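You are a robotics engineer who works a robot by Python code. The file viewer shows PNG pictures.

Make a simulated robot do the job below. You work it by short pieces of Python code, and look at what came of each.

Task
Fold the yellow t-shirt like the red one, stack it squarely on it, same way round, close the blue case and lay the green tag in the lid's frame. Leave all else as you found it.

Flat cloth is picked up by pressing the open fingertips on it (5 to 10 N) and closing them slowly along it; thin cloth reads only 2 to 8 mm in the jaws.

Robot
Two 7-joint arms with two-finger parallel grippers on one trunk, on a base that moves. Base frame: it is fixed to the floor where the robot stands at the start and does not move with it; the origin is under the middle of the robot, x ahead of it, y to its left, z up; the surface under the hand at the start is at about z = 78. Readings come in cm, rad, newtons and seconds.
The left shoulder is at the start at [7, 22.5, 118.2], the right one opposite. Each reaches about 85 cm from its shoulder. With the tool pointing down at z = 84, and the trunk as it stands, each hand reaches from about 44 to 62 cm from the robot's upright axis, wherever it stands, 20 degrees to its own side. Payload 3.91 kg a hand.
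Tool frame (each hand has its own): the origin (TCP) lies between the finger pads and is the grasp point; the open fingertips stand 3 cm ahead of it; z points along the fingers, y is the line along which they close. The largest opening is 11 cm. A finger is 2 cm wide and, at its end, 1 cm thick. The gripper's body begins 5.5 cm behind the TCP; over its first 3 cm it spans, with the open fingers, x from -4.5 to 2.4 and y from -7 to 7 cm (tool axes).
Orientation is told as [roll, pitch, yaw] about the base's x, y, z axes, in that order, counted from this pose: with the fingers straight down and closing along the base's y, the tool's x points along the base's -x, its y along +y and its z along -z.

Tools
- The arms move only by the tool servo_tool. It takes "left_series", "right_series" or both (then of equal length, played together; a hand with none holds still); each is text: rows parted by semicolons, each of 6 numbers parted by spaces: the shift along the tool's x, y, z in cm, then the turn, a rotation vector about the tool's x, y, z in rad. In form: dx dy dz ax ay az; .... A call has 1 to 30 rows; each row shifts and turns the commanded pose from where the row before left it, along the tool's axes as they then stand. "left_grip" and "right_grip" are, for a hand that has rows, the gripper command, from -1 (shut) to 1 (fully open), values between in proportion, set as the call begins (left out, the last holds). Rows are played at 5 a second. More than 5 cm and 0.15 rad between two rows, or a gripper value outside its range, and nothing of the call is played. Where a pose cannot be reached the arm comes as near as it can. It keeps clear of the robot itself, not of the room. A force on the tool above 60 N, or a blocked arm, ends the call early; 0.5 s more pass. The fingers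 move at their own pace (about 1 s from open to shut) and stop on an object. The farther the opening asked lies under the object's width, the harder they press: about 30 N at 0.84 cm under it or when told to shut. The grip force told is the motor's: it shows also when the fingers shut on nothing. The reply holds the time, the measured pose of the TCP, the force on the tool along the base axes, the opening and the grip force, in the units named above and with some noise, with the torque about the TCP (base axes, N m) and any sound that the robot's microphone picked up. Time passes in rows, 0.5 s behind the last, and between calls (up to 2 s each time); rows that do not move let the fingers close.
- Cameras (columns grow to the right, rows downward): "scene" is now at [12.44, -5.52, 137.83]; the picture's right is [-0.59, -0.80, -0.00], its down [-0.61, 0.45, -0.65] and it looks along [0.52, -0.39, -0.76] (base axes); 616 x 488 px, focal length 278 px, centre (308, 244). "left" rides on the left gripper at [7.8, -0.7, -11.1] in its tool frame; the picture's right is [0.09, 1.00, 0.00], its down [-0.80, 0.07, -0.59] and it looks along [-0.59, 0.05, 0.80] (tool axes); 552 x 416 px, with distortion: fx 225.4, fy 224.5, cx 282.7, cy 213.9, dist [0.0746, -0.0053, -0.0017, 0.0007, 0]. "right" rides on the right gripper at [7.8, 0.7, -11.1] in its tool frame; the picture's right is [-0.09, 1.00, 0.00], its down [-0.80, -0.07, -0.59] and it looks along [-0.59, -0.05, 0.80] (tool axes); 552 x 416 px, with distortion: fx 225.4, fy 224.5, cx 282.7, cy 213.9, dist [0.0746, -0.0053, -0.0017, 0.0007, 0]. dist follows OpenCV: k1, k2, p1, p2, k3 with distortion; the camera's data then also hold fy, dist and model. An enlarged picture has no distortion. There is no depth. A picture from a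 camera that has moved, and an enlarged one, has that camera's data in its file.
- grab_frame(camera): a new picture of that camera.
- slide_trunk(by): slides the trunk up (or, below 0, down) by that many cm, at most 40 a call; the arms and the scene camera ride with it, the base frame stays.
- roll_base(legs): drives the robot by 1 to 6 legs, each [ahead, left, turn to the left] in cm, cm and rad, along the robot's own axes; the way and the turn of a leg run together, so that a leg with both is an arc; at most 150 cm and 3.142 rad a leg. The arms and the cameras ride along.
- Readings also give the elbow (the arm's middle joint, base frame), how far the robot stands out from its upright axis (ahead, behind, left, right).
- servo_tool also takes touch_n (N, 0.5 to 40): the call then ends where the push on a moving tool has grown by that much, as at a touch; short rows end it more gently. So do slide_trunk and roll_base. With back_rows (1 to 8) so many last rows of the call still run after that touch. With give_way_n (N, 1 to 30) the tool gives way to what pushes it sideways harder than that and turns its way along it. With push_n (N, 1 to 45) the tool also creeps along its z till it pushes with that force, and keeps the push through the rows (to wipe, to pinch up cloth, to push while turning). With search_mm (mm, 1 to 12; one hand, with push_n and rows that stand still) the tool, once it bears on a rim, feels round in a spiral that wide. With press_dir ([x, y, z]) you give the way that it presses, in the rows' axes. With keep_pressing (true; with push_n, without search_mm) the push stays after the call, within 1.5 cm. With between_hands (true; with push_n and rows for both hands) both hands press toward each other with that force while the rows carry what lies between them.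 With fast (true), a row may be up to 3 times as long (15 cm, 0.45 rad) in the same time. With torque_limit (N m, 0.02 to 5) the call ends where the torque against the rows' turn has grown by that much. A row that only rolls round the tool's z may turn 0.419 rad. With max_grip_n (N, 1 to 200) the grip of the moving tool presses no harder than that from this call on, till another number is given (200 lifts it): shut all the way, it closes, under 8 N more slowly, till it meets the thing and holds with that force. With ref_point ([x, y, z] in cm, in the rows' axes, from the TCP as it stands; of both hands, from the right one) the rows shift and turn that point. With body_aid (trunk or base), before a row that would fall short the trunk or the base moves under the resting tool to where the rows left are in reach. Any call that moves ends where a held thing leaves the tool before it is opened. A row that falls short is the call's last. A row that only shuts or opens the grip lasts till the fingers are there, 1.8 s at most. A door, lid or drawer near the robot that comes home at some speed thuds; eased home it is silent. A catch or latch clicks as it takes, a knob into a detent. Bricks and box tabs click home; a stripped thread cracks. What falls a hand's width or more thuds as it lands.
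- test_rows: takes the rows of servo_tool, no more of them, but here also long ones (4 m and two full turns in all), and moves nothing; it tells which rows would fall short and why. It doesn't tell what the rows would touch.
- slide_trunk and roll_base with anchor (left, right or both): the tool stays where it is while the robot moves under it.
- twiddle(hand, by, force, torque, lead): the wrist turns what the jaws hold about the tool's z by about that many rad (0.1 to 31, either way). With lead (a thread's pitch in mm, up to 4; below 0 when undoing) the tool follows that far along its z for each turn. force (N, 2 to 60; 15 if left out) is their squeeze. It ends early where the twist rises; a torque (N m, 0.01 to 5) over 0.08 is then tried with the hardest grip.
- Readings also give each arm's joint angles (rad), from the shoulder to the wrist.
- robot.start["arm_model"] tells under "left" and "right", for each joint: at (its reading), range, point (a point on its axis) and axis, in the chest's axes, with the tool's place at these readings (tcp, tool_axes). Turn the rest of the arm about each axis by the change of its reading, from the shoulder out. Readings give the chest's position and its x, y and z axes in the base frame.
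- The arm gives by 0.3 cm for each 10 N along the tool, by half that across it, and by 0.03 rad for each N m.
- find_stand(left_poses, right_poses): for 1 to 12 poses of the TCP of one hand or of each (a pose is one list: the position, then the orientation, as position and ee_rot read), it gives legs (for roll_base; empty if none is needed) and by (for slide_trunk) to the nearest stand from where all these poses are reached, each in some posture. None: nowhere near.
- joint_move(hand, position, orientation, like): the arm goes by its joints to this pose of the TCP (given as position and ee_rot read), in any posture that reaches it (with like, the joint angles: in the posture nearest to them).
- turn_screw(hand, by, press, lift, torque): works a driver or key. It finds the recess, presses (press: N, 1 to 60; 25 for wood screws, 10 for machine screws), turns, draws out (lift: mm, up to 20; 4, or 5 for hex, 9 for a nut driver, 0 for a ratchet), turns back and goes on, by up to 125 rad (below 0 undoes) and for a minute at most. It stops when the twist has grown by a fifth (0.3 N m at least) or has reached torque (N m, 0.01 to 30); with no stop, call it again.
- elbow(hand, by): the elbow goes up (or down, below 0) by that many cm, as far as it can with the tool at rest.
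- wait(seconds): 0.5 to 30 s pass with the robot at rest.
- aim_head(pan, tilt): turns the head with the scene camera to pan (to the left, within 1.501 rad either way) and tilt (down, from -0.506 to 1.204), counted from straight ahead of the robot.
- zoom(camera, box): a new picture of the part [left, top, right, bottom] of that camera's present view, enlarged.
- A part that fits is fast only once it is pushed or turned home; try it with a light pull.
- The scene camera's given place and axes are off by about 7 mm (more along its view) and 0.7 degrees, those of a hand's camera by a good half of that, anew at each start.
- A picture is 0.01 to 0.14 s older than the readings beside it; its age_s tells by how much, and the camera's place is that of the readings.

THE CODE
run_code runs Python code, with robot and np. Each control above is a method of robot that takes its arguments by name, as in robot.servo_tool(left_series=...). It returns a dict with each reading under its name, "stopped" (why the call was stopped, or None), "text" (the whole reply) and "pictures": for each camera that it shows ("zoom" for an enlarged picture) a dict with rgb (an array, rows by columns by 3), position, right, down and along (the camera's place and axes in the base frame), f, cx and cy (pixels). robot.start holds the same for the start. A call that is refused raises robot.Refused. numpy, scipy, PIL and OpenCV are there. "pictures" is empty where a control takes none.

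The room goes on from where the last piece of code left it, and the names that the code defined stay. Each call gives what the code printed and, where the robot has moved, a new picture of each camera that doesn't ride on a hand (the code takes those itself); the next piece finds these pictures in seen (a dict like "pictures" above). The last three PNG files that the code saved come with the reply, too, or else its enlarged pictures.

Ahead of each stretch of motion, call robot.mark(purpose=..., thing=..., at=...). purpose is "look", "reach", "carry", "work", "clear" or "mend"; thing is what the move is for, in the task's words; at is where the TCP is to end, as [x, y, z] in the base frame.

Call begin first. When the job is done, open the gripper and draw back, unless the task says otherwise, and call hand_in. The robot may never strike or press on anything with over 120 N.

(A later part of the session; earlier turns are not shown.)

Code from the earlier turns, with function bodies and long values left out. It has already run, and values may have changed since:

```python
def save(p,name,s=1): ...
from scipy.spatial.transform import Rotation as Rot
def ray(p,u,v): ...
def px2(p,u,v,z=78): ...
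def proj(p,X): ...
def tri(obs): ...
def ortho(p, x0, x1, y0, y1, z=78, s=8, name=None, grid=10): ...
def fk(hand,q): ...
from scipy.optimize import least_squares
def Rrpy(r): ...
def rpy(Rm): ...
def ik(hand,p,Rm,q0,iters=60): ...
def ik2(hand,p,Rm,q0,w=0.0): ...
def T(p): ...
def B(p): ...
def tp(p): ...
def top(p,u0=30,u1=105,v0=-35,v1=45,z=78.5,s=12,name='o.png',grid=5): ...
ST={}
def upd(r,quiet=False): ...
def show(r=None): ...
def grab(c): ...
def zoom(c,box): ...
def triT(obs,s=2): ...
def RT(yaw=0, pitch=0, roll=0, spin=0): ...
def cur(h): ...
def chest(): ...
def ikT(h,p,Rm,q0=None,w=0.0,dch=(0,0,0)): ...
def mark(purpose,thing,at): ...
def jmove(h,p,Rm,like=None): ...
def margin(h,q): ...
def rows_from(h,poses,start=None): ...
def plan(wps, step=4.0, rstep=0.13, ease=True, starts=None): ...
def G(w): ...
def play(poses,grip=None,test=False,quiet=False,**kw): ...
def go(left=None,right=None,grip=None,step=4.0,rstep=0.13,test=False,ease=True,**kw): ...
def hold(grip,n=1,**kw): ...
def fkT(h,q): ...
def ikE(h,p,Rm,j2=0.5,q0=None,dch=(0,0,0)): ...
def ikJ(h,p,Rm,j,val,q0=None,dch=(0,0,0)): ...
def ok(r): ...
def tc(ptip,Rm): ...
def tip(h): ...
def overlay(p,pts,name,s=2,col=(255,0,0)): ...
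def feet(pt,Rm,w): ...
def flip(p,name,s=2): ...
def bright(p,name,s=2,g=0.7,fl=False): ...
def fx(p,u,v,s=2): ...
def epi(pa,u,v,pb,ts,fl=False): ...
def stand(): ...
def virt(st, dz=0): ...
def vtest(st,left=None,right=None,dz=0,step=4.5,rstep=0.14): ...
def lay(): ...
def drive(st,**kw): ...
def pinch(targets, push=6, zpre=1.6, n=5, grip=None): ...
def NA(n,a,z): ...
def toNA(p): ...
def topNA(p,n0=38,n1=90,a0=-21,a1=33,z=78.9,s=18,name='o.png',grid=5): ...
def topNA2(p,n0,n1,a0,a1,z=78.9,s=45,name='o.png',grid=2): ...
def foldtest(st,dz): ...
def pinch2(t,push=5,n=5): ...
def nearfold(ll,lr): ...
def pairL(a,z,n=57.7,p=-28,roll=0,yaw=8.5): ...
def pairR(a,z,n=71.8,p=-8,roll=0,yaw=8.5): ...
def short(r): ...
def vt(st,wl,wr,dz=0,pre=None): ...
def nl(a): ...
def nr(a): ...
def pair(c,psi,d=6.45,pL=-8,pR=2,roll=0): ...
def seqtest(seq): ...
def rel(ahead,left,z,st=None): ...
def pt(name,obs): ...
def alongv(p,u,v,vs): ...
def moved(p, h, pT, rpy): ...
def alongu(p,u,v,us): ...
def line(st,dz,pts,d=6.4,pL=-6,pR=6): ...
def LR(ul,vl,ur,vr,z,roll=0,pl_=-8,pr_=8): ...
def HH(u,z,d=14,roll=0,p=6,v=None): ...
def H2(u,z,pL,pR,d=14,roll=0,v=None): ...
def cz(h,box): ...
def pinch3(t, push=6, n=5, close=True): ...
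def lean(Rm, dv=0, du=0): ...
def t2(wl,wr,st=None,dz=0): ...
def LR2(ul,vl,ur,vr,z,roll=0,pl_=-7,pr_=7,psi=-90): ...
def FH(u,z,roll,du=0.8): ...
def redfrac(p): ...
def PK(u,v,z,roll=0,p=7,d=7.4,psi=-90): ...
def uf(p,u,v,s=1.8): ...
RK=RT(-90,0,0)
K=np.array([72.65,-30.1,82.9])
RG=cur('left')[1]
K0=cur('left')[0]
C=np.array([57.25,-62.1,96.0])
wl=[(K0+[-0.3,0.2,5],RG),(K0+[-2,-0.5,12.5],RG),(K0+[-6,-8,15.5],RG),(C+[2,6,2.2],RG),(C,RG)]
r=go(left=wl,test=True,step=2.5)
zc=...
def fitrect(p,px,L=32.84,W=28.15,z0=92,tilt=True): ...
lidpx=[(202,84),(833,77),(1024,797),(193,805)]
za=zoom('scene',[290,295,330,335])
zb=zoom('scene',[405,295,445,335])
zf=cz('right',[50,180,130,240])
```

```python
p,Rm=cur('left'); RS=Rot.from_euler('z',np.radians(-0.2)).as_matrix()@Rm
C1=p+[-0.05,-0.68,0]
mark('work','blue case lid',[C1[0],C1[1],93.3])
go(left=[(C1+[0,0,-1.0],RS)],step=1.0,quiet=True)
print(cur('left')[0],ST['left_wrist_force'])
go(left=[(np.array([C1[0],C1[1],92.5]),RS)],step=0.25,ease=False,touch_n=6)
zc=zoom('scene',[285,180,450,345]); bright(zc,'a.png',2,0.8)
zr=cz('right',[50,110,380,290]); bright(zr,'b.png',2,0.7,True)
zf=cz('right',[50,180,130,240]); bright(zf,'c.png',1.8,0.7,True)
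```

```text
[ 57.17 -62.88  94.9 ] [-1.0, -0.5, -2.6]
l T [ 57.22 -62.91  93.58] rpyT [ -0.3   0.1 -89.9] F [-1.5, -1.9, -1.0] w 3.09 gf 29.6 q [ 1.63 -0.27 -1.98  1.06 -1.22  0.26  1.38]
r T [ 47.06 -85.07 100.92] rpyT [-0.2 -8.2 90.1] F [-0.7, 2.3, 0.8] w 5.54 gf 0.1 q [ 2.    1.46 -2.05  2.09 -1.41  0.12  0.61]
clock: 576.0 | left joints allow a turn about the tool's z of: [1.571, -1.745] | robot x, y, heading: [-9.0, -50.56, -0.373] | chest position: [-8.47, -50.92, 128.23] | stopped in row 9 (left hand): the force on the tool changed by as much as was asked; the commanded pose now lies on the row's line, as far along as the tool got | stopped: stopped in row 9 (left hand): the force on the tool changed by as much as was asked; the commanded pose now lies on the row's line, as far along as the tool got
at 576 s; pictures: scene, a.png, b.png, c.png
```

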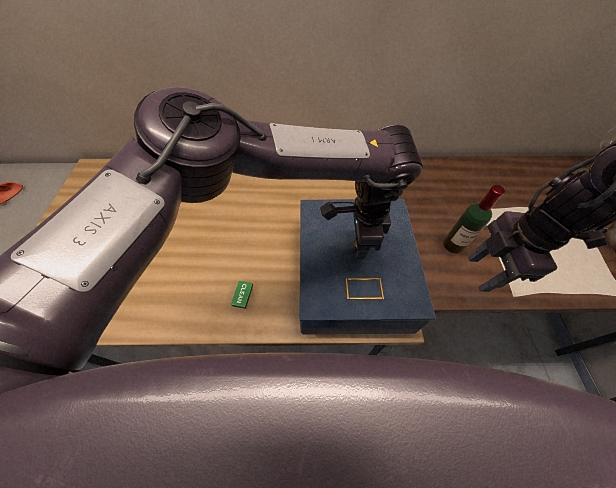

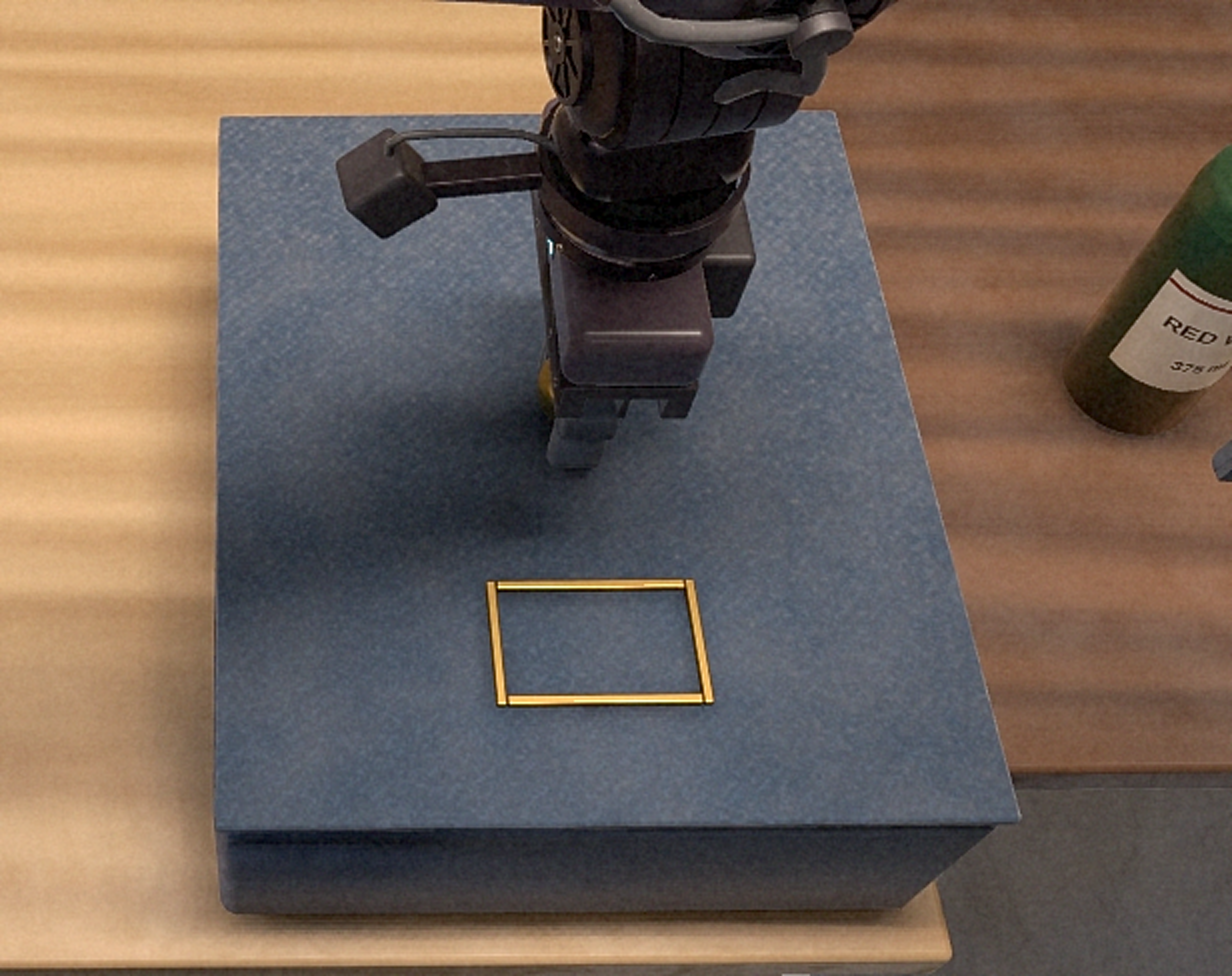

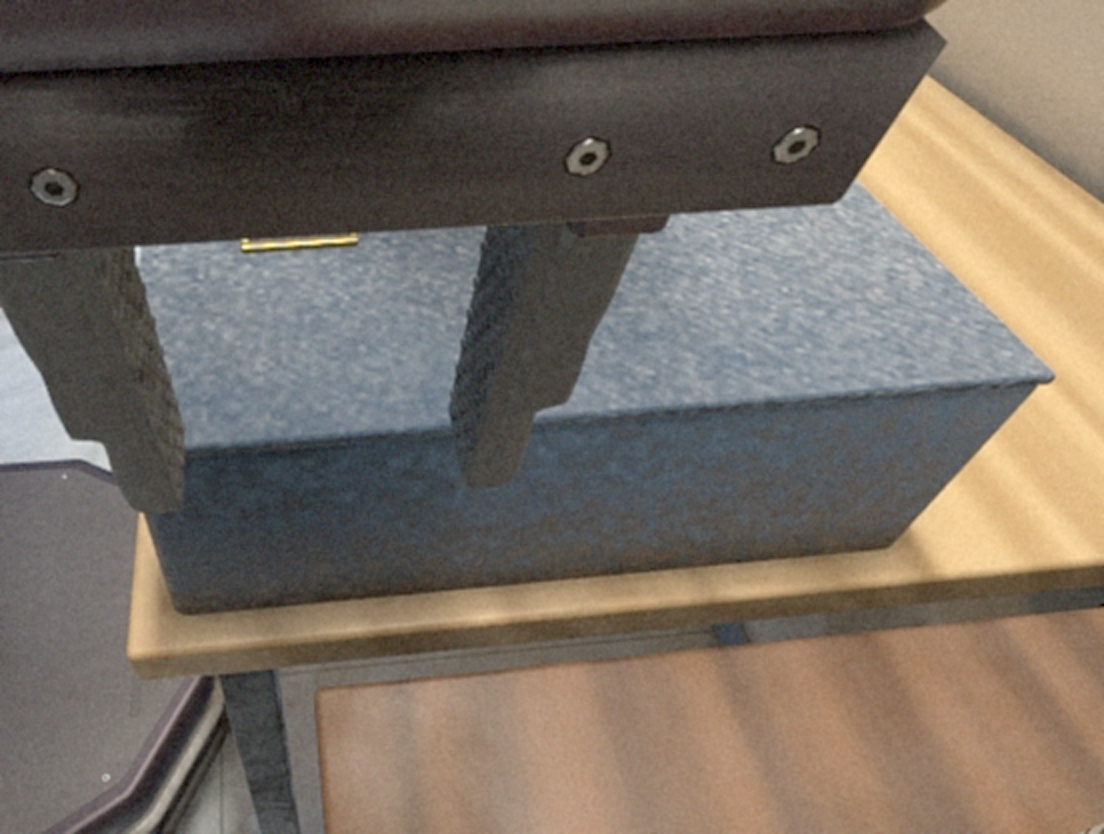

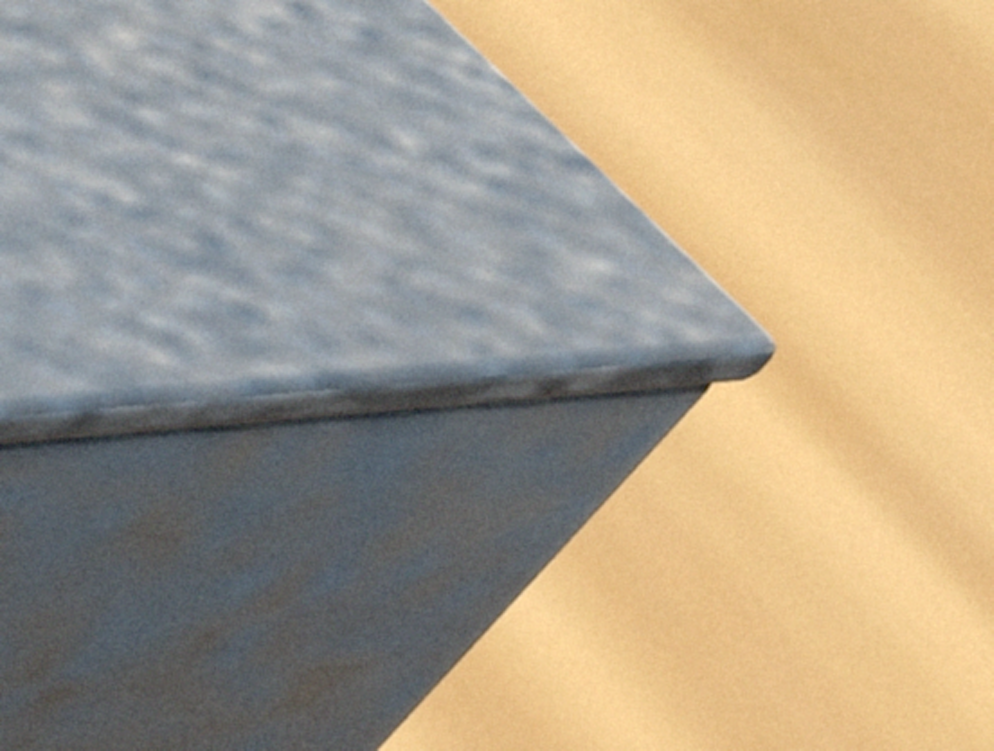

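```python
print(cur('left')[0])
upd(robot.servo_tool(left_series='; '.join(['0 0 0 0 0 0']*5),push_n=15))
zc=zoom('scene',[285,180,450,345]); bright(zc,'a.png',2,0.8)
za=zoom('scene',[290,298,330,338]); bright(za,'b.png',1.6,0.6)
zf=cz('right',[50,180,130,240]); bright(zf,'c.png',1.8,0.7,True)
```

```text
[ 57.22 -62.91  93.58]
l T [ 57.17 -62.85  93.52] rpyT [ -0.3   0.  -89.9] F [-2.4, -1.3, 12.9] w 3.09 gf 29.5 q [ 1.63 -0.27 -1.99  1.06 -1.22  0.26  1.37]
r T [ 46.99 -85.06 100.94] rpyT [-0.2 -8.2 90.1] F [-0.5, 2.2, 0.9] w 5.54 gf 0.1 q [ 1.99  1.46 -2.05  2.09 -1.41  0.12  0.61]
clock: 577.2 | left joints allow a turn about the tool's z of: [1.396, -1.745] | robot x, y, heading: [-9.0, -50.56, -0.373] | chest position: [-8.64, -50.81, 128.26] | stopped: None
at 577 s; pictures: scene, a.png, b.png, c.png
```

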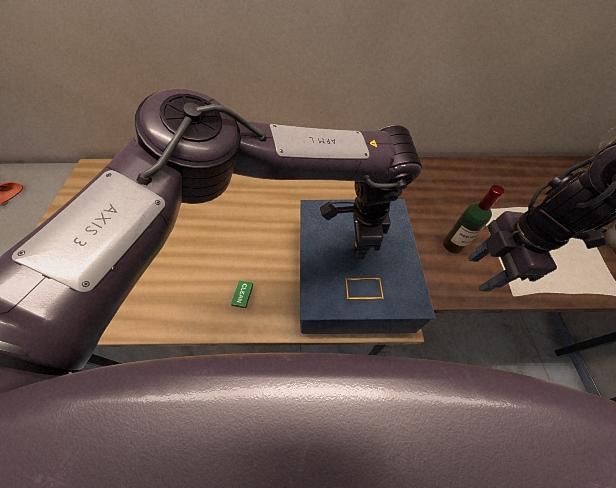

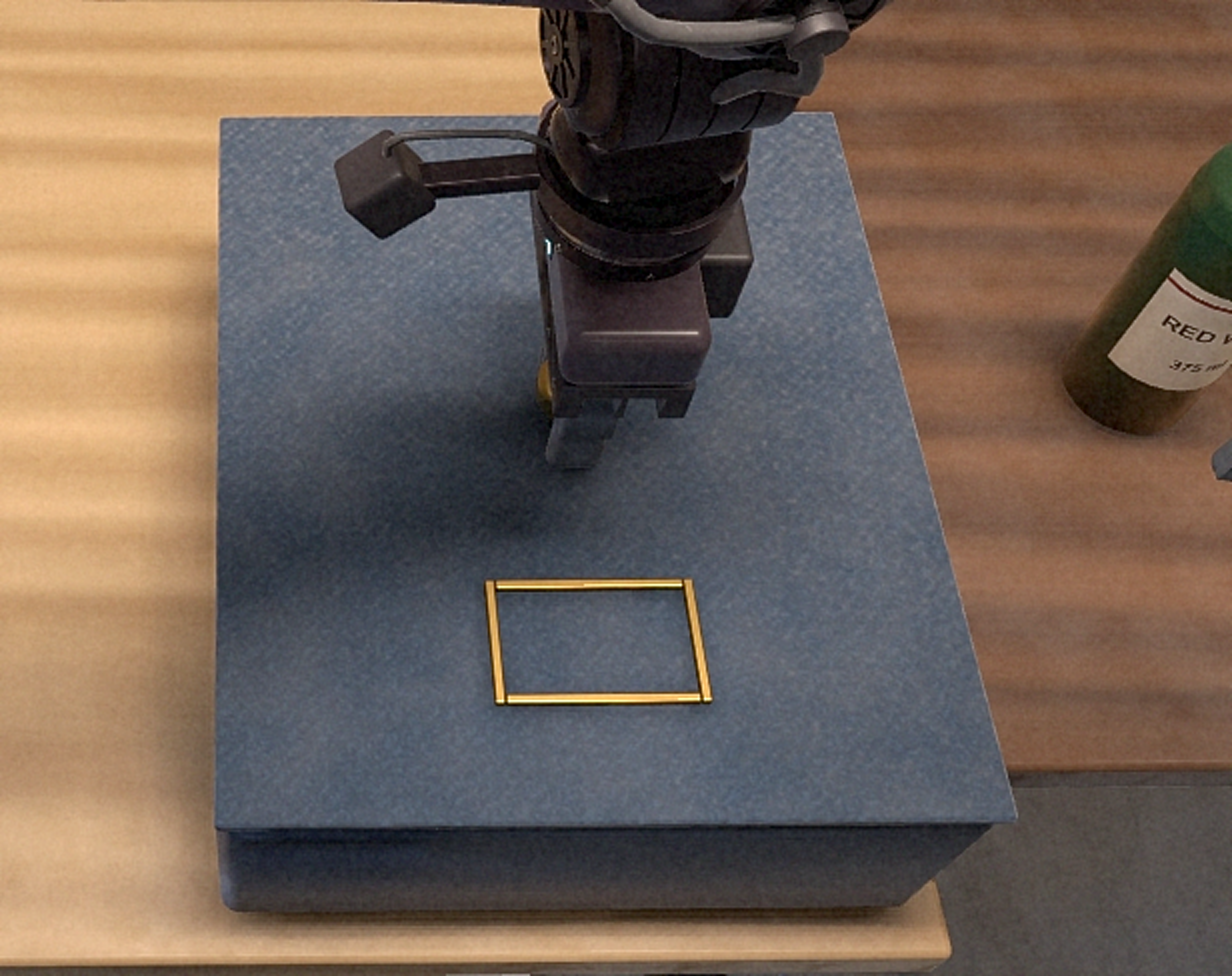

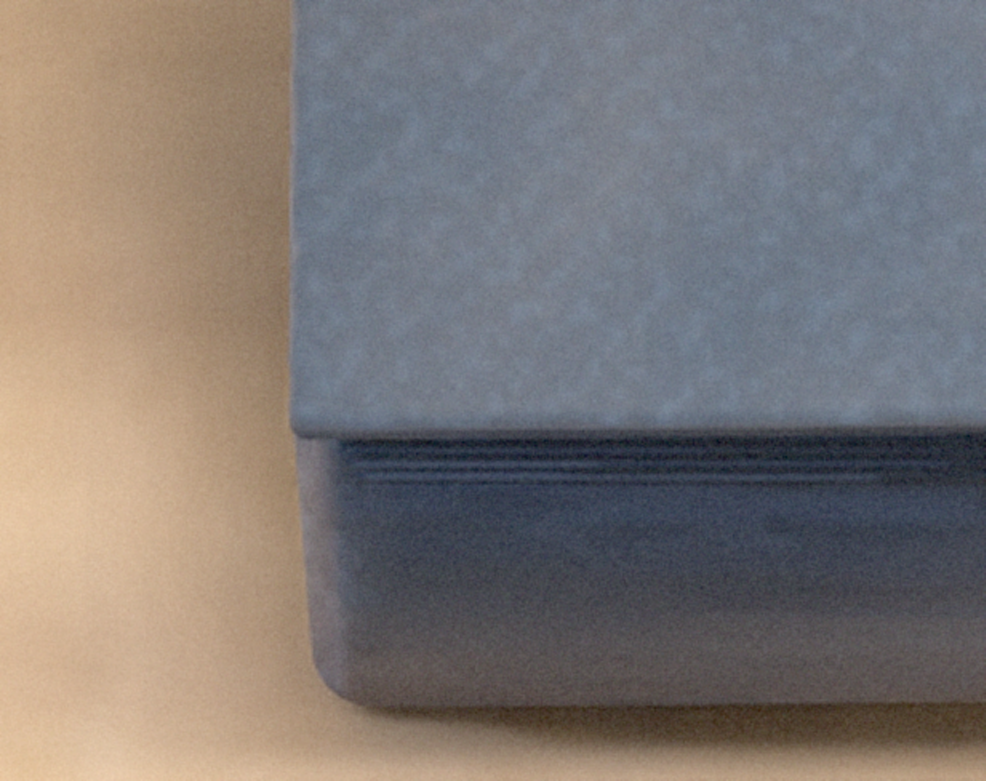

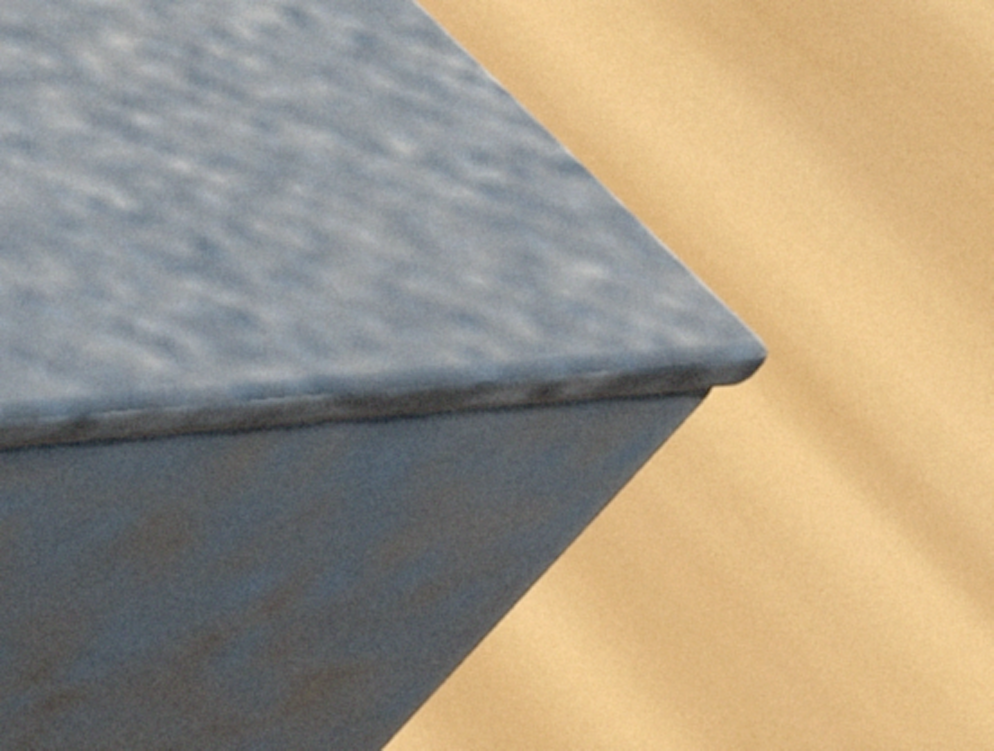

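```python
zt=zoom('scene',[222,272,264,314]); top(zt,44,58,-41,-27,79.9,55,'c.png',grid=1)
RTg=RT(-190,0,0); G0=np.array([50.8,-33.0,88.5])
p,Rm=cur('left')
wl=[(p+[0,0,5.5],Rm),(np.array([55,-54,101]),RT(-112)),(np.array([52,-40,97.5]),RT(-160)),(G0,RTg)]
more=[(G0+[0,0,-6.4],RTg),(np.array([50.5,-37,98]),RT(-165)),(np.array([48,-58,99]),RT(-100)),(np.array([47.4,-62.9,93.8]),RT(-90))]
r=go(left=wl+more,test=True,step=4.5,rstep=0.145)
r2=seqtest([(stand(),0,(a,cur('right'))) for a in wl+more]); print(short(r2))
if ok(r) and ok(r2):
    mark('clear','blue case lid',wl[0][0])
    hold({'left':6.2},1)
    mark('reach','green tag',G0+[0,0,-6.35])
    go(left=wl,step=3.5)
    zl=cz('left',[170,60,400,234]); save(zl,'a.png',2); top(zl,44,58,-41,-27,79.9,55,'b.png',grid=1)
```

```text
37 rows: every row is in reach
every row is in reach
l T [ 57.22 -62.94  93.59] rpyT [ -0.4   0.2 -89.9] F [-1.7, -1.8, 0.8] w 6.19 gf 0.0 q [ 1.63 -0.27 -1.98  1.06 -1.22  0.26  1.37]
r T [ 47.05 -85.08 100.94] rpyT [-0.2 -8.2 90.1] F [-0.4, 0.7, 2.3] w 5.54 gf 0.2 q [ 2.    1.46 -2.05  2.09 -1.41  0.12  0.61]
clock: 578.8 | left joints allow a turn about the tool's z of: [1.571, -1.745] | robot x, y, heading: [-9.0, -50.56, -0.373] | chest position: [-8.49, -50.91, 128.25] | stopped: None
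l T [ 50.85 -32.9   87.83] rpyT [  0.   0. 170.] F [0.0, -3.1, 0.8] w 6.19 gf 0.0 q [ 1.67  0.69 -2.18  1.91 -1.02 -0.11 -0.57]
r T [ 47.04 -85.05 100.94] rpyT [-0.2 -8.2 90.1] F [-0.4, 1.7, 1.6] w 5.54 gf 0.1 q [ 2.    1.46 -2.05  2.09 -1.41  0.12  0.61]
clock: 583.1 | left joints allow a turn about the tool's z of: [2.443, -3.665] | robot x, y, heading: [-9.0, -50.56, -0.373] | chest position: [-8.45, -50.69, 128.26] | stopped: None
at 583 s; pictures: scene, c.png, a.png, b.png
```

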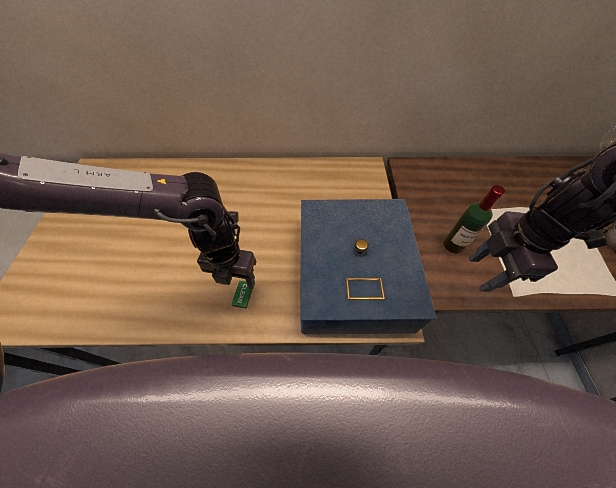

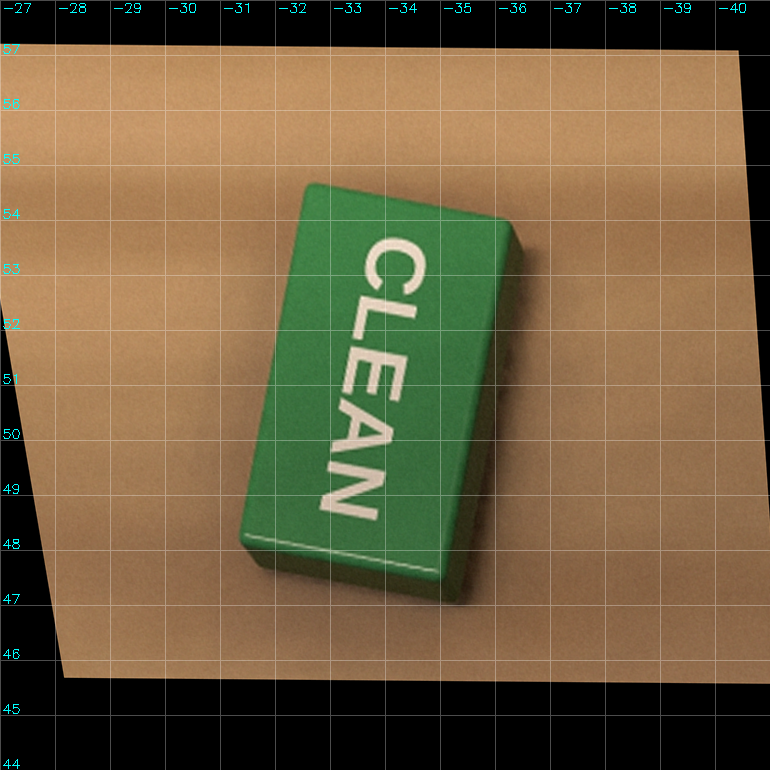

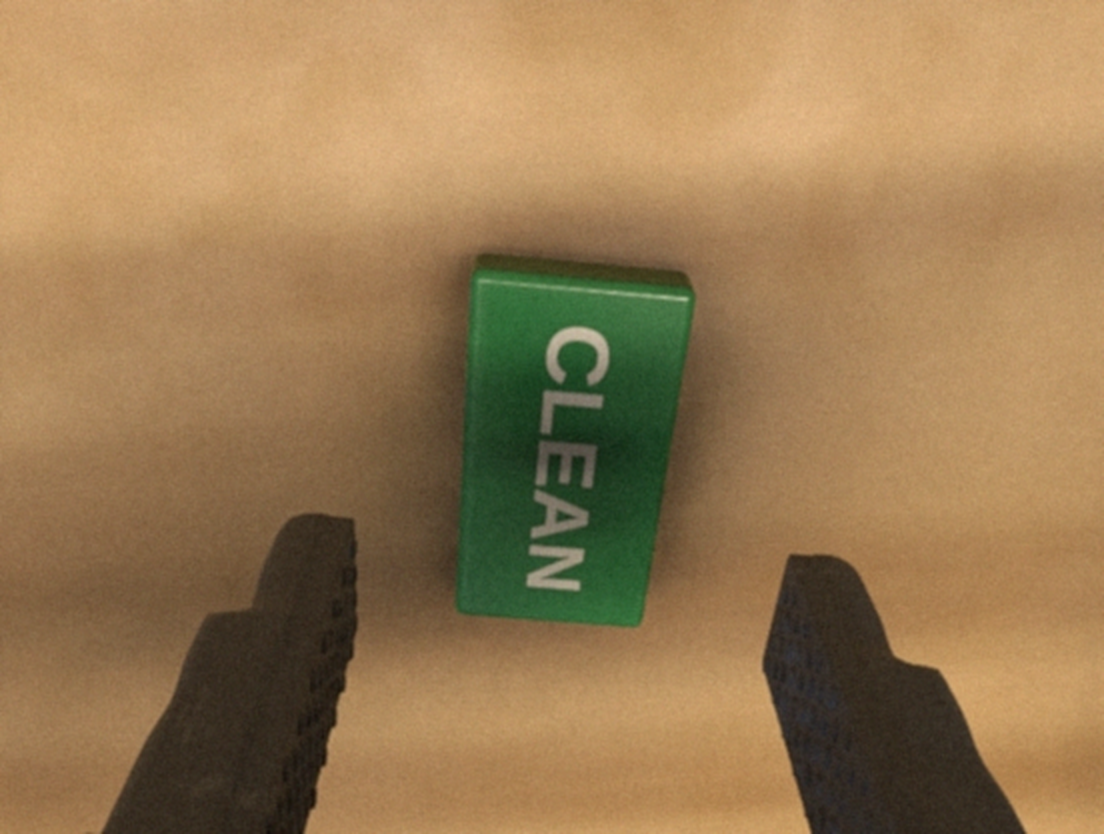

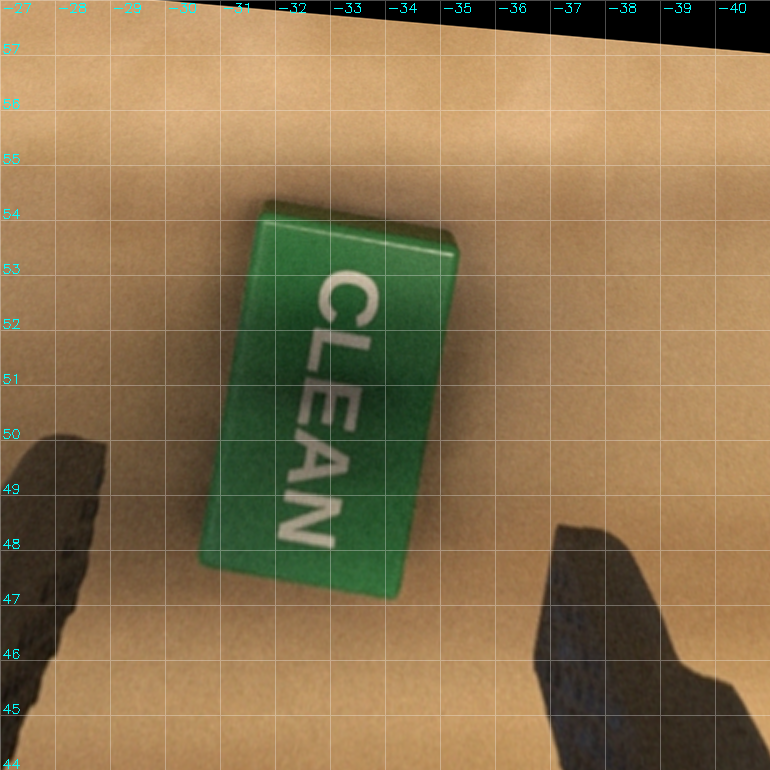

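```python
G1=np.array([50.65,-32.95,82.15])
go(left=[(G1,RTg)],step=2.0,quiet=True)
hold({'left':0},4,max_grip_n=15)
if 3.3<ST['left_grip_width']<4.3:
    F=np.array([47.5,-62.9,95.7]); RF=RT(-90)
    wl=[(G1+[0,0,6],RT(-186)),(np.array([50.2,-36.5,96]),RT(-162)),(np.array([49,-48,99.5]),RT(-125)),(np.array([47.8,-59.5,98.5]),RT(-96)),(F,RF)]
    r=go(left=wl,test=True,step=3.2)
    if ok(r):
        mark('carry','green tag',F+[0,0,-1.75])
        go(left=wl,step=3.2)
        zl=cz('left',[185,85,395,243]); bright(zl,'a.png',2,0.8)
        zs=zoom('scene',[335,255,400,310]); bright(zs,'b.png',1.8,0.8)
```

```text
l T [ 50.68 -32.92  82.22] rpyT [ -0.2   0.1 170. ] F [-1.1, -1.5, 1.5] w 3.93 gf 13.4 q [ 1.49  0.65 -2.15  1.78 -0.96 -0.2  -0.65]
r T [ 47.04 -85.06 100.94] rpyT [-0.2 -8.2 90.1] F [-0.2, 1.8, 1.1] w 5.54 gf 0.1 q [ 1.99  1.46 -2.05  2.09 -1.41  0.12  0.61]
clock: 586.5 | left joints allow a turn about the tool's z of: [2.443, -3.84] | robot x, y, heading: [-9.0, -50.56, -0.373] | chest position: [-8.46, -50.7, 128.29] | stopped: None
17 rows: every row is in reach
l T [ 47.45 -62.88  95.75] rpyT [  0.3  -0.2 -90.4] F [-0.7, -1.4, -0.5] w 3.93 gf 13.3 q [ 1.72 -0.19 -1.91  1.51 -1.2   0.16  1.71]
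r T [ 47.03 -85.03 100.96] rpyT [-0.2 -8.2 90.2] F [-0.6, 1.0, 0.7] w 5.54 gf 0.1 q [ 2.    1.46 -2.05  2.09 -1.41  0.12  0.61]
clock: 590.5 | left joints allow a turn about the tool's z of: [1.92, -1.396] | robot x, y, heading: [-9.0, -50.56, -0.373] | chest position: [-8.53, -50.85, 128.23] | stopped: None
at 591 s; pictures: scene, a.png, b.png
```

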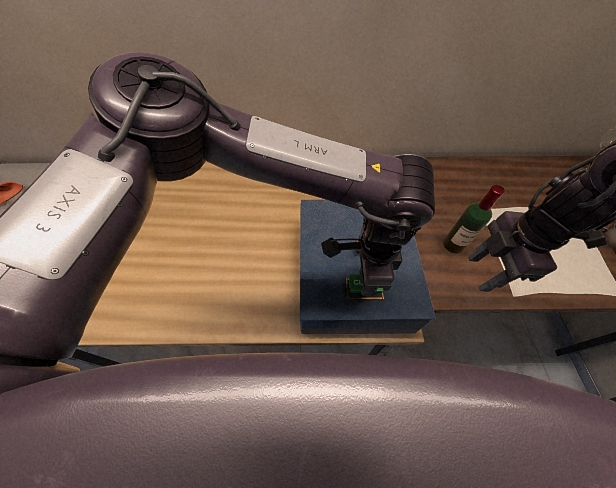

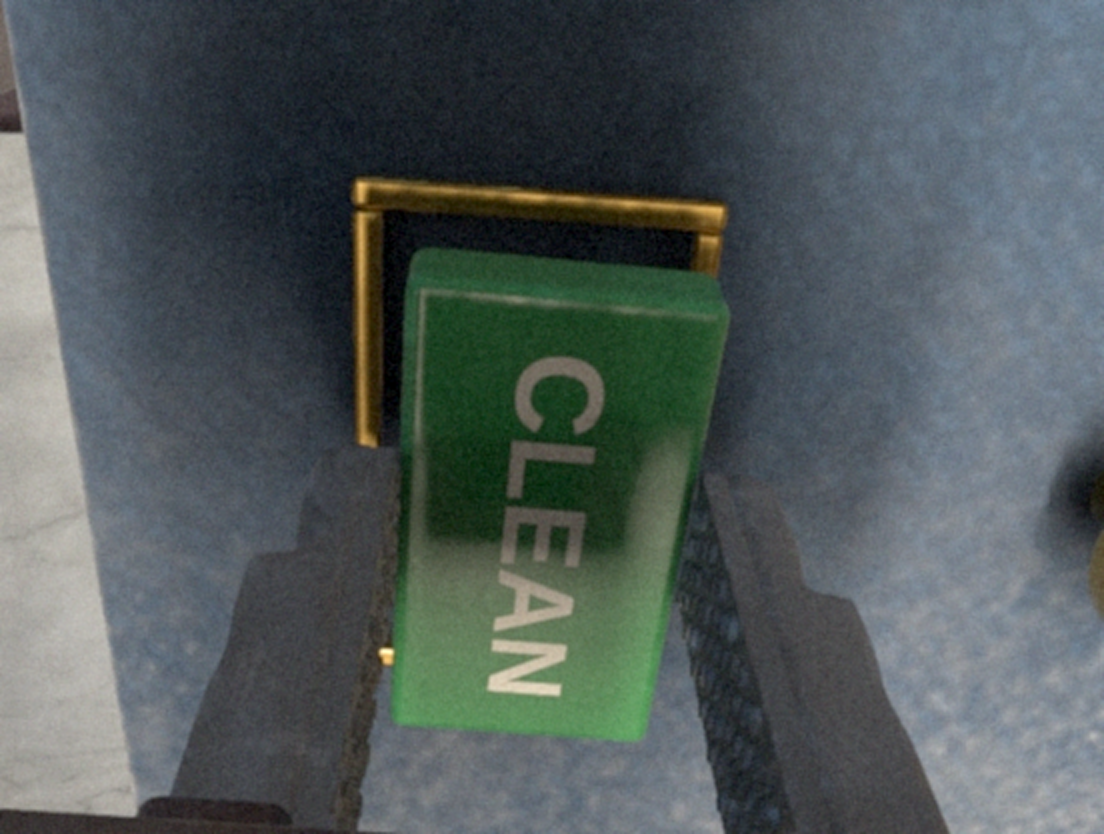

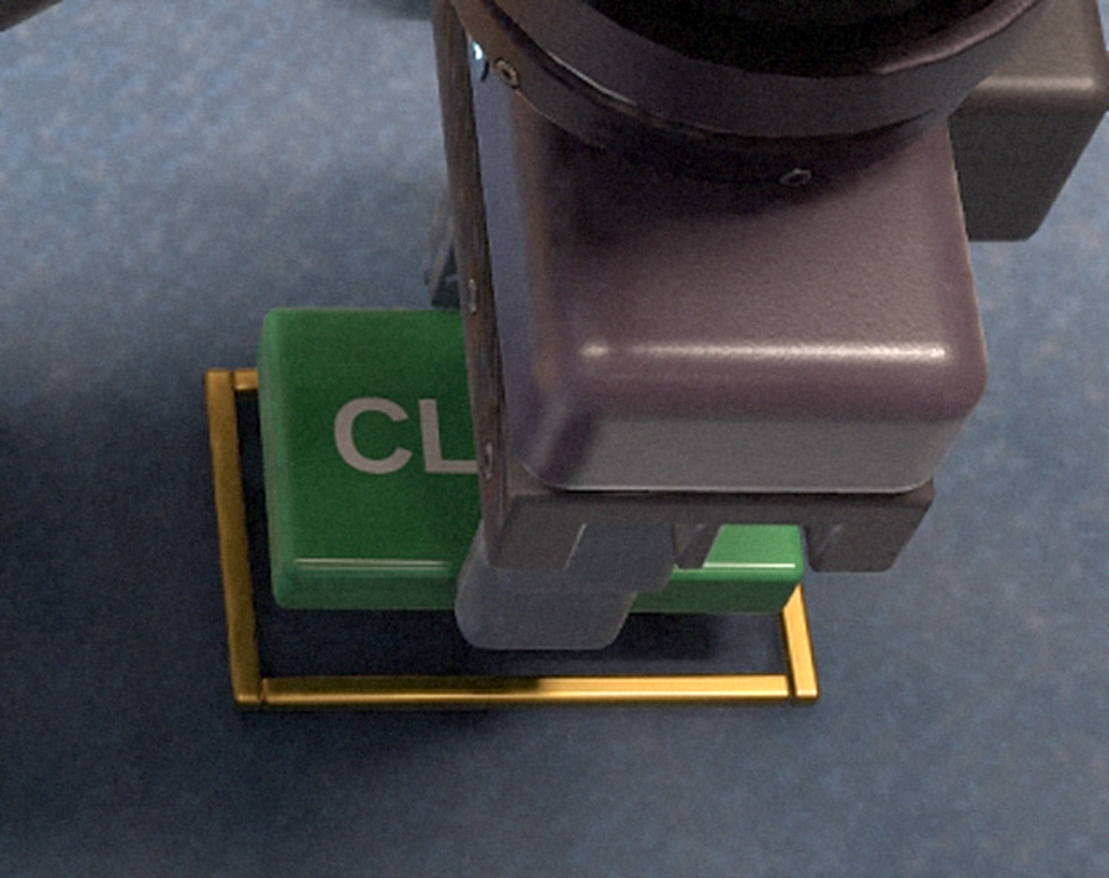

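```python
q=lambda p,u,v,z,s=2: px2(tp(p),u/s,v/s,z)[:2].round(2)
print('L tag bottom',q(zl,413,250,91.75),q(zl,717,277,91.75),' top',q(zl,405,285,93.45),q(zl,730,315,93.45),q(zl,392,723,93.45),q(zl,643,741,93.45))
print('L frame inner',q(zl,383,210,90.3),q(zl,697,233,90.3),q(zl,377,440,90.3),' outer',q(zl,353,180,90.3),q(zl,727,203,90.3))
print('S tag bottom',q(zs,273,608,91.45,1.8),q(zs,793,612,91.45,1.8),' top far-left',q(zs,262,308,93.15,1.8))
print('S frame inner',q(zs,260,677,90.0,1.8),q(zs,789,676,90.0,1.8),q(zs,233,390,90.0,1.8))
```

```text
L tag bottom [ 45.48 -59.78] [ 49.29 -59.81]  top [ 45.49 -59.64] [ 49.18 -59.69] [ 45.47 -65.94] [ 49.1 -66. ]
L frame inner [ 44.99 -59.74] [ 49.21 -59.71] [ 44.95 -63.08]  outer [ 44.59 -59.39] [ 49.54 -59.29]
S tag bottom [ 46.11 -59.56] [ 46.   -66.44]  top far-left [ 49.68 -59.52]
S frame inner [ 45.73 -59.53] [ 45.68 -66.66] [ 49.97 -59.53]
at 591 s; pictures: none, as the robot has not moved
```

```python
p,Rm=cur('left'); RF2=Rot.from_euler('z',np.radians(0.5)).as_matrix()@Rm
F1=p+[-0.22,-0.13,0]
go(left=[(np.array([F1[0],F1[1],94.8]),RF2)],step=1.0,quiet=True); print(cur('left')[0])
go(left=[(np.array([F1[0],F1[1],93.6]),RF2)],step=0.2,ease=False,touch_n=5)
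zl=cz('left',[185,85,395,243]); bright(zl,'a.png',2,0.8)
zs=zoom('scene',[335,255,400,310]); bright(zs,'b.png',1.8,0.8)
```

```text
[ 47.17 -63.    94.72]
l T [ 47.27 -63.05  94.29] rpyT [  0.2  -0.1 -89.9] F [0.1, -1.6, 0.5] w 3.93 gf 14.0 q [ 1.68 -0.21 -1.94  1.49 -1.18  0.13  1.71]
r T [ 47.05 -85.07 100.93] rpyT [-0.2 -8.2 90.1] F [-0.8, 1.8, 0.7] w 5.54 gf 0.0 q [ 2.    1.46 -2.07  2.09 -1.4   0.11  0.61]
clock: 592.8 | left joints allow a turn about the tool's z of: [1.745, -1.396] | robot x, y, heading: [-9.0, -50.56, -0.373] | chest position: [-8.52, -50.88, 128.8] | stopped in row 6 (left hand): the force on the tool changed by as much as was asked; the commanded pose now lies on the row's line, as far along as the tool got | stopped: stopped in row 6 (left hand): the force on the tool changed by as much as was asked; the commanded pose now lies on the row's line, as far along as the tool got
at 593 s; pictures: scene, a.png, b.png
```

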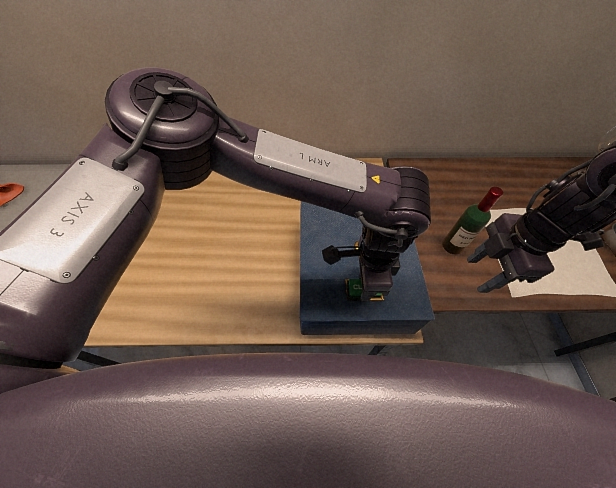

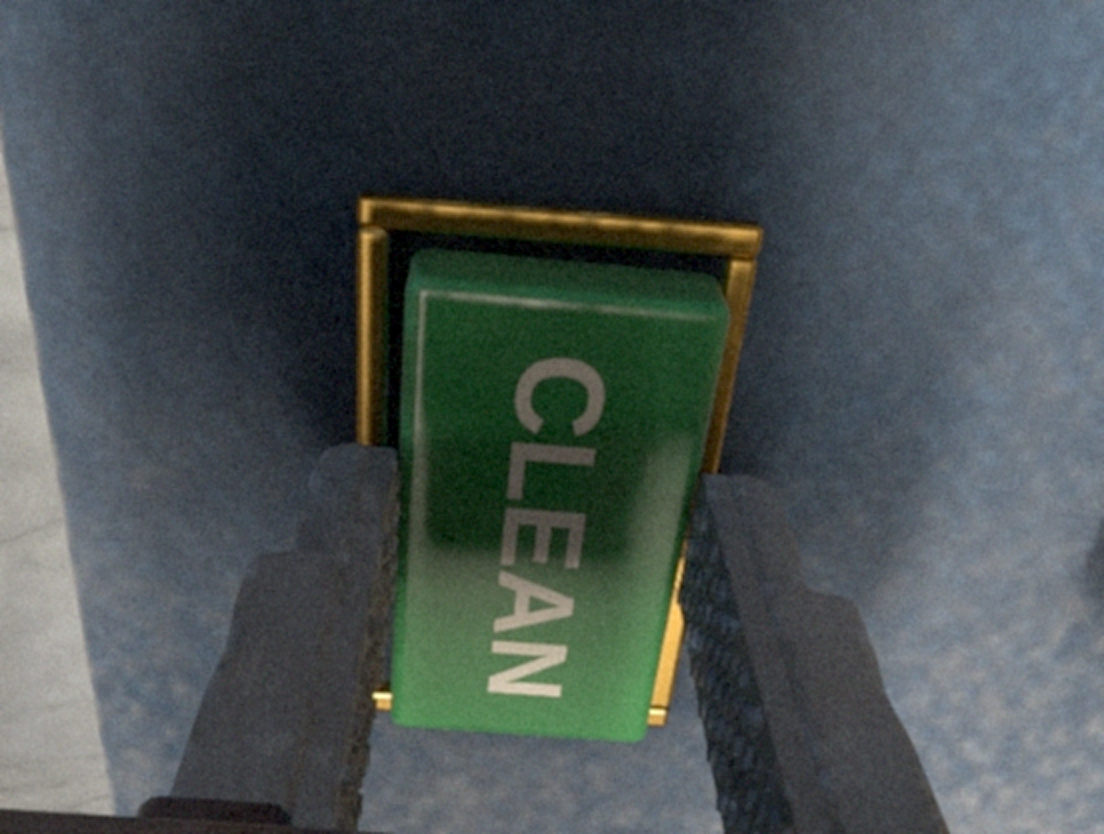

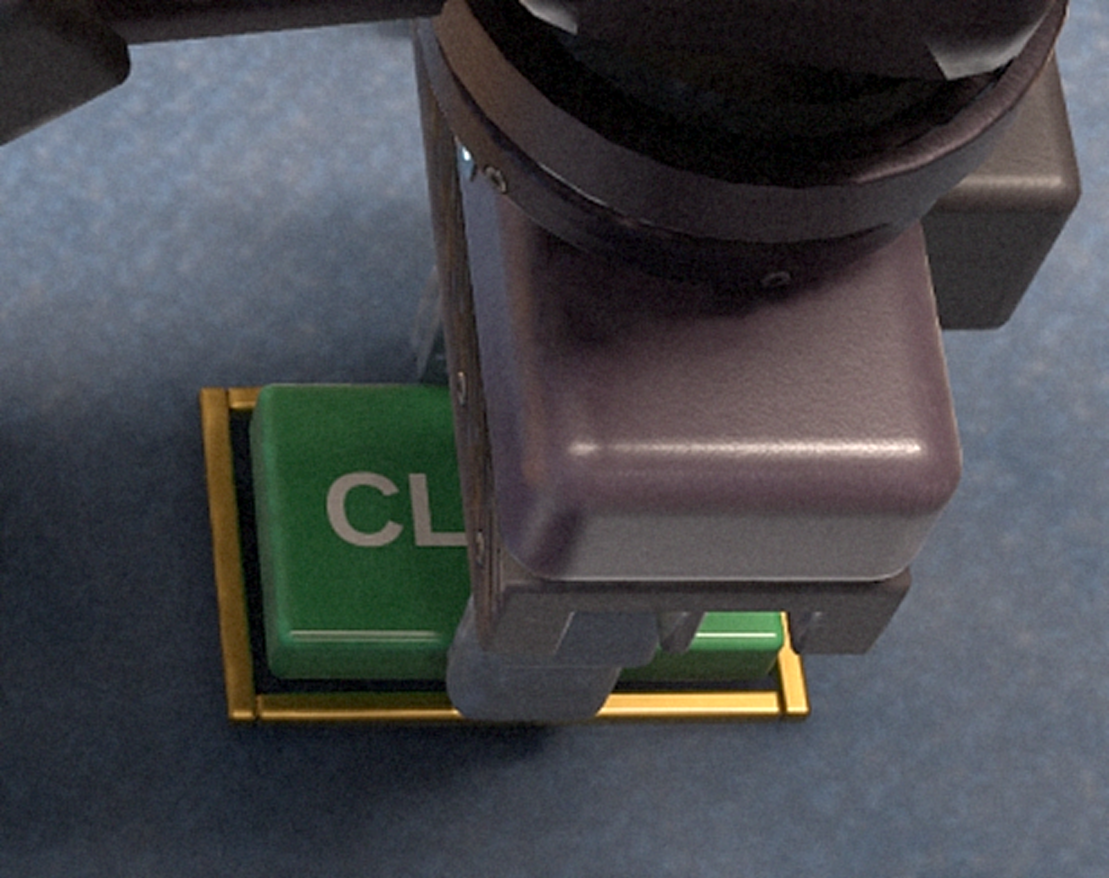

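```python
print(cur('left'))
print({k:v for k,v in ST.items() if k not in ('pictures','text')})
p=zoom('scene',[335,255,400,310])
q=robot.grab_frame(camera='left')
from PIL import Image
Image.fromarray(q['pictures']['left']['rgb']).resize((1104,832),Image.BICUBIC).save('l.png')
```

```text
(array([ 47.27, -63.05,  94.29]), array([[-0.,  1.,  0.],
       [ 1.,  0., -0.],
       [-0.,  0., -1.]]))
{'stopped': "stopped in row 6 (left hand): the force on the tool changed by as much as was asked; the commanded pose now lies on the row's line, as far along as the tool got", 'clock': 592.8, 'left_position': [21.4, -75.84, 94.29], 'left_ee_rot': [0.004, -0.002, -1.937], 'left_wrist_force': [0.1, -1.6, 0.5], 'left_wrist_torque': [0.01, -0.06, 0.19], 'left_grip_width': 3.93, 'left_gripper_force': 14.0, 'left_joint angles': [1.679, -0.208, -1.944, 1.485, -1.182, 0.131, 1.709], 'left_elbow': [29.9, -50.1, 131.2], 'right_position': [13.27, -96.3, 100.93], 'right_ee_rot': [-0.004, -0.143, 1.204], 'right_wrist_force': [-0.8, 1.8, 0.7], 'right_wrist_torque': [-0.29, 0.05, -0.01], 'right_grip_width': 5.54, 'right_gripper_force': 0.0, 'right_joint angles': [1.995, 1.459, -2.072, 2.086, -1.395, 0.113, 0.611], 'right_elbow': [-16.7, -103.3, 130.0], 'trunk travel left (down, up)': [-78.3, 15.7], 'robot x, y, heading': [-9.0, -50.56, -0.373], 'stands out': [43.0, 26.0, 29.0, 59.0], 'chest position': [-8.52, -50.88, 128.8], 'chest axes': [[0.9305, -0.3662, -0.0035], [0.3662, 0.9305, 0.0025], [0.0024, -0.0036, 1.0]], 'head pan, tilt': [-0.002, 0.998], 'arm_model': {'left': {'at': [2.66704, -0.07714, -2.22337, 1.92073, -0.48049, 0.80093, -2.62445], 'range': [[-1.15192, 2.96706], [-0.40143, 2.56563], [-2.56563, 2.56563], [0.03491, 2.51327], [-1.46608, 1.46608], [-2.00713, 2.00713], [-3.00197, 3.00197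]], 'point': [[6.66, 15.78, 0.0], [6.66, 22.78, -0.01], [10.74, 22.1, 7.98], [21.28, 18.94, 25.98], [31.79, -2.24, 9.95], [36.49, -4.93, 4.76], [36.52, -4.95, -0.74]], 'axis': [[0.0, -1.0, 0.0023], [-0.8908, 0.0011, 0.4543], [-0.453, 0.075, -0.8884], [0.7291, 0.6046, -0.3207], [-0.6014, 0.3423, -0.7219], [0.4955, 0.8686, -0.001], [-0.0044, 0.0036, 1.0]], 'slides': [False, False, False, False, False, False, False], 'tcp': [36.58, -5.0, -14.24], 'tool_axes': [[-1.0, 0.0014, -0.0044], [0.0014, 1.0, -0.0036], [0.0044, -0.0036, -1.0]]}, 'right': {'at': [0.13806, 2.24886, -0.27279, 1.88042, -1.24617, 0.60441, 1.8401], 'range': [[-1.15192, 2.96706], [-0.40143, 2.56563], [-2.56563, 2.56563], [0.03491, 2.51327], [-1.46608, 1.46608], [-2.00713, 2.00713], [-3.00197, 3.00197]], 'point': [[6.66, -15.22, 0.07], [6.66, -22.22, 0.09], [5.87, -29.22, 5.7], [5.99, -45.88, 18.63], [33.87, -45.31, 12.41], [35.02, -49.43, 6.25], [35.04, -49.45, 0.75]], 'axis': [[0.0, -1.0, 0.0023], [-0.9901, -0.0003, -0.1404], [-0.0881, -0.7773, 0.6229], [0.1615, 0.6059, 0.7789], [0.2157, -0.7919, 0.5713], [0.9642, 0.265, 0.0033], [0.0042, -0.0027, -1.0]], 'slides': [False, False, False, False, False, False, False], 'tcp': [35.1, -49.48, -12.75], 'tool_axes': [[-1.0, 0.0011, -0.0042], [0.0011, 1.0, -0.0027], [0.0042, -0.0027, -1.0]]}}, "right joints allow a turn about the tool's z of": [2.269, -3.491], 'left_mean force': [-0.75, -1.24, 0.73], 'right_mean force': [-0.21, 1.79, 1.16], 'right hand out of reach, approached as far as the arm can': "row 8 (row 8: the arm would meet the robot's body; short by 1.0 cm and 0.017 rad)", 'stopped in row 6 (right hand)': "the force on the tool changed by as much as was asked; the commanded pose now lies on the row's line, as far along as the tool got", "left joints allow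 a turn about the tool's z of": [1.745, -1.396], 'left hand out of reach, approached as far as the arm can': 'row 1', 'stopped in row 9 (left hand)': "the force on the tool changed by as much as was asked; the commanded pose now lies on the row's line, as far along as the tool got", 'stopped in row 6 (left hand)': "the force on the tool changed by as much as was asked; the commanded pose now lies on the row's line, as far along as the tool got"}
at 593 s; pictures: l.png
```

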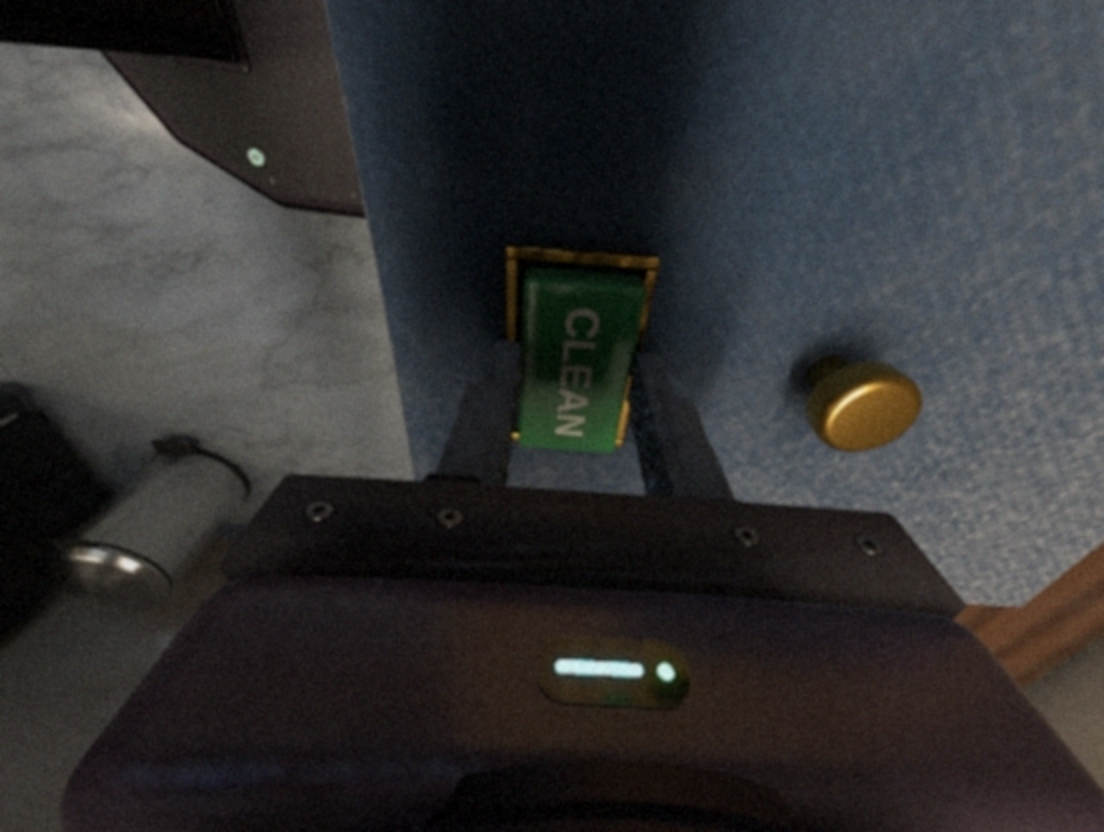

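```python
p=zoom('scene',[335,255,400,310]); bright(p,'s.png',2,0.8)
q=cz('left',[230,110,350,235]); bright(q,'l.png',2,0.6)
print(p['rgb'].shape,q['rgb'].shape)
```

```text
(488, 616, 3) (417, 552, 3)
at 593 s; pictures: s.png, l.png
```

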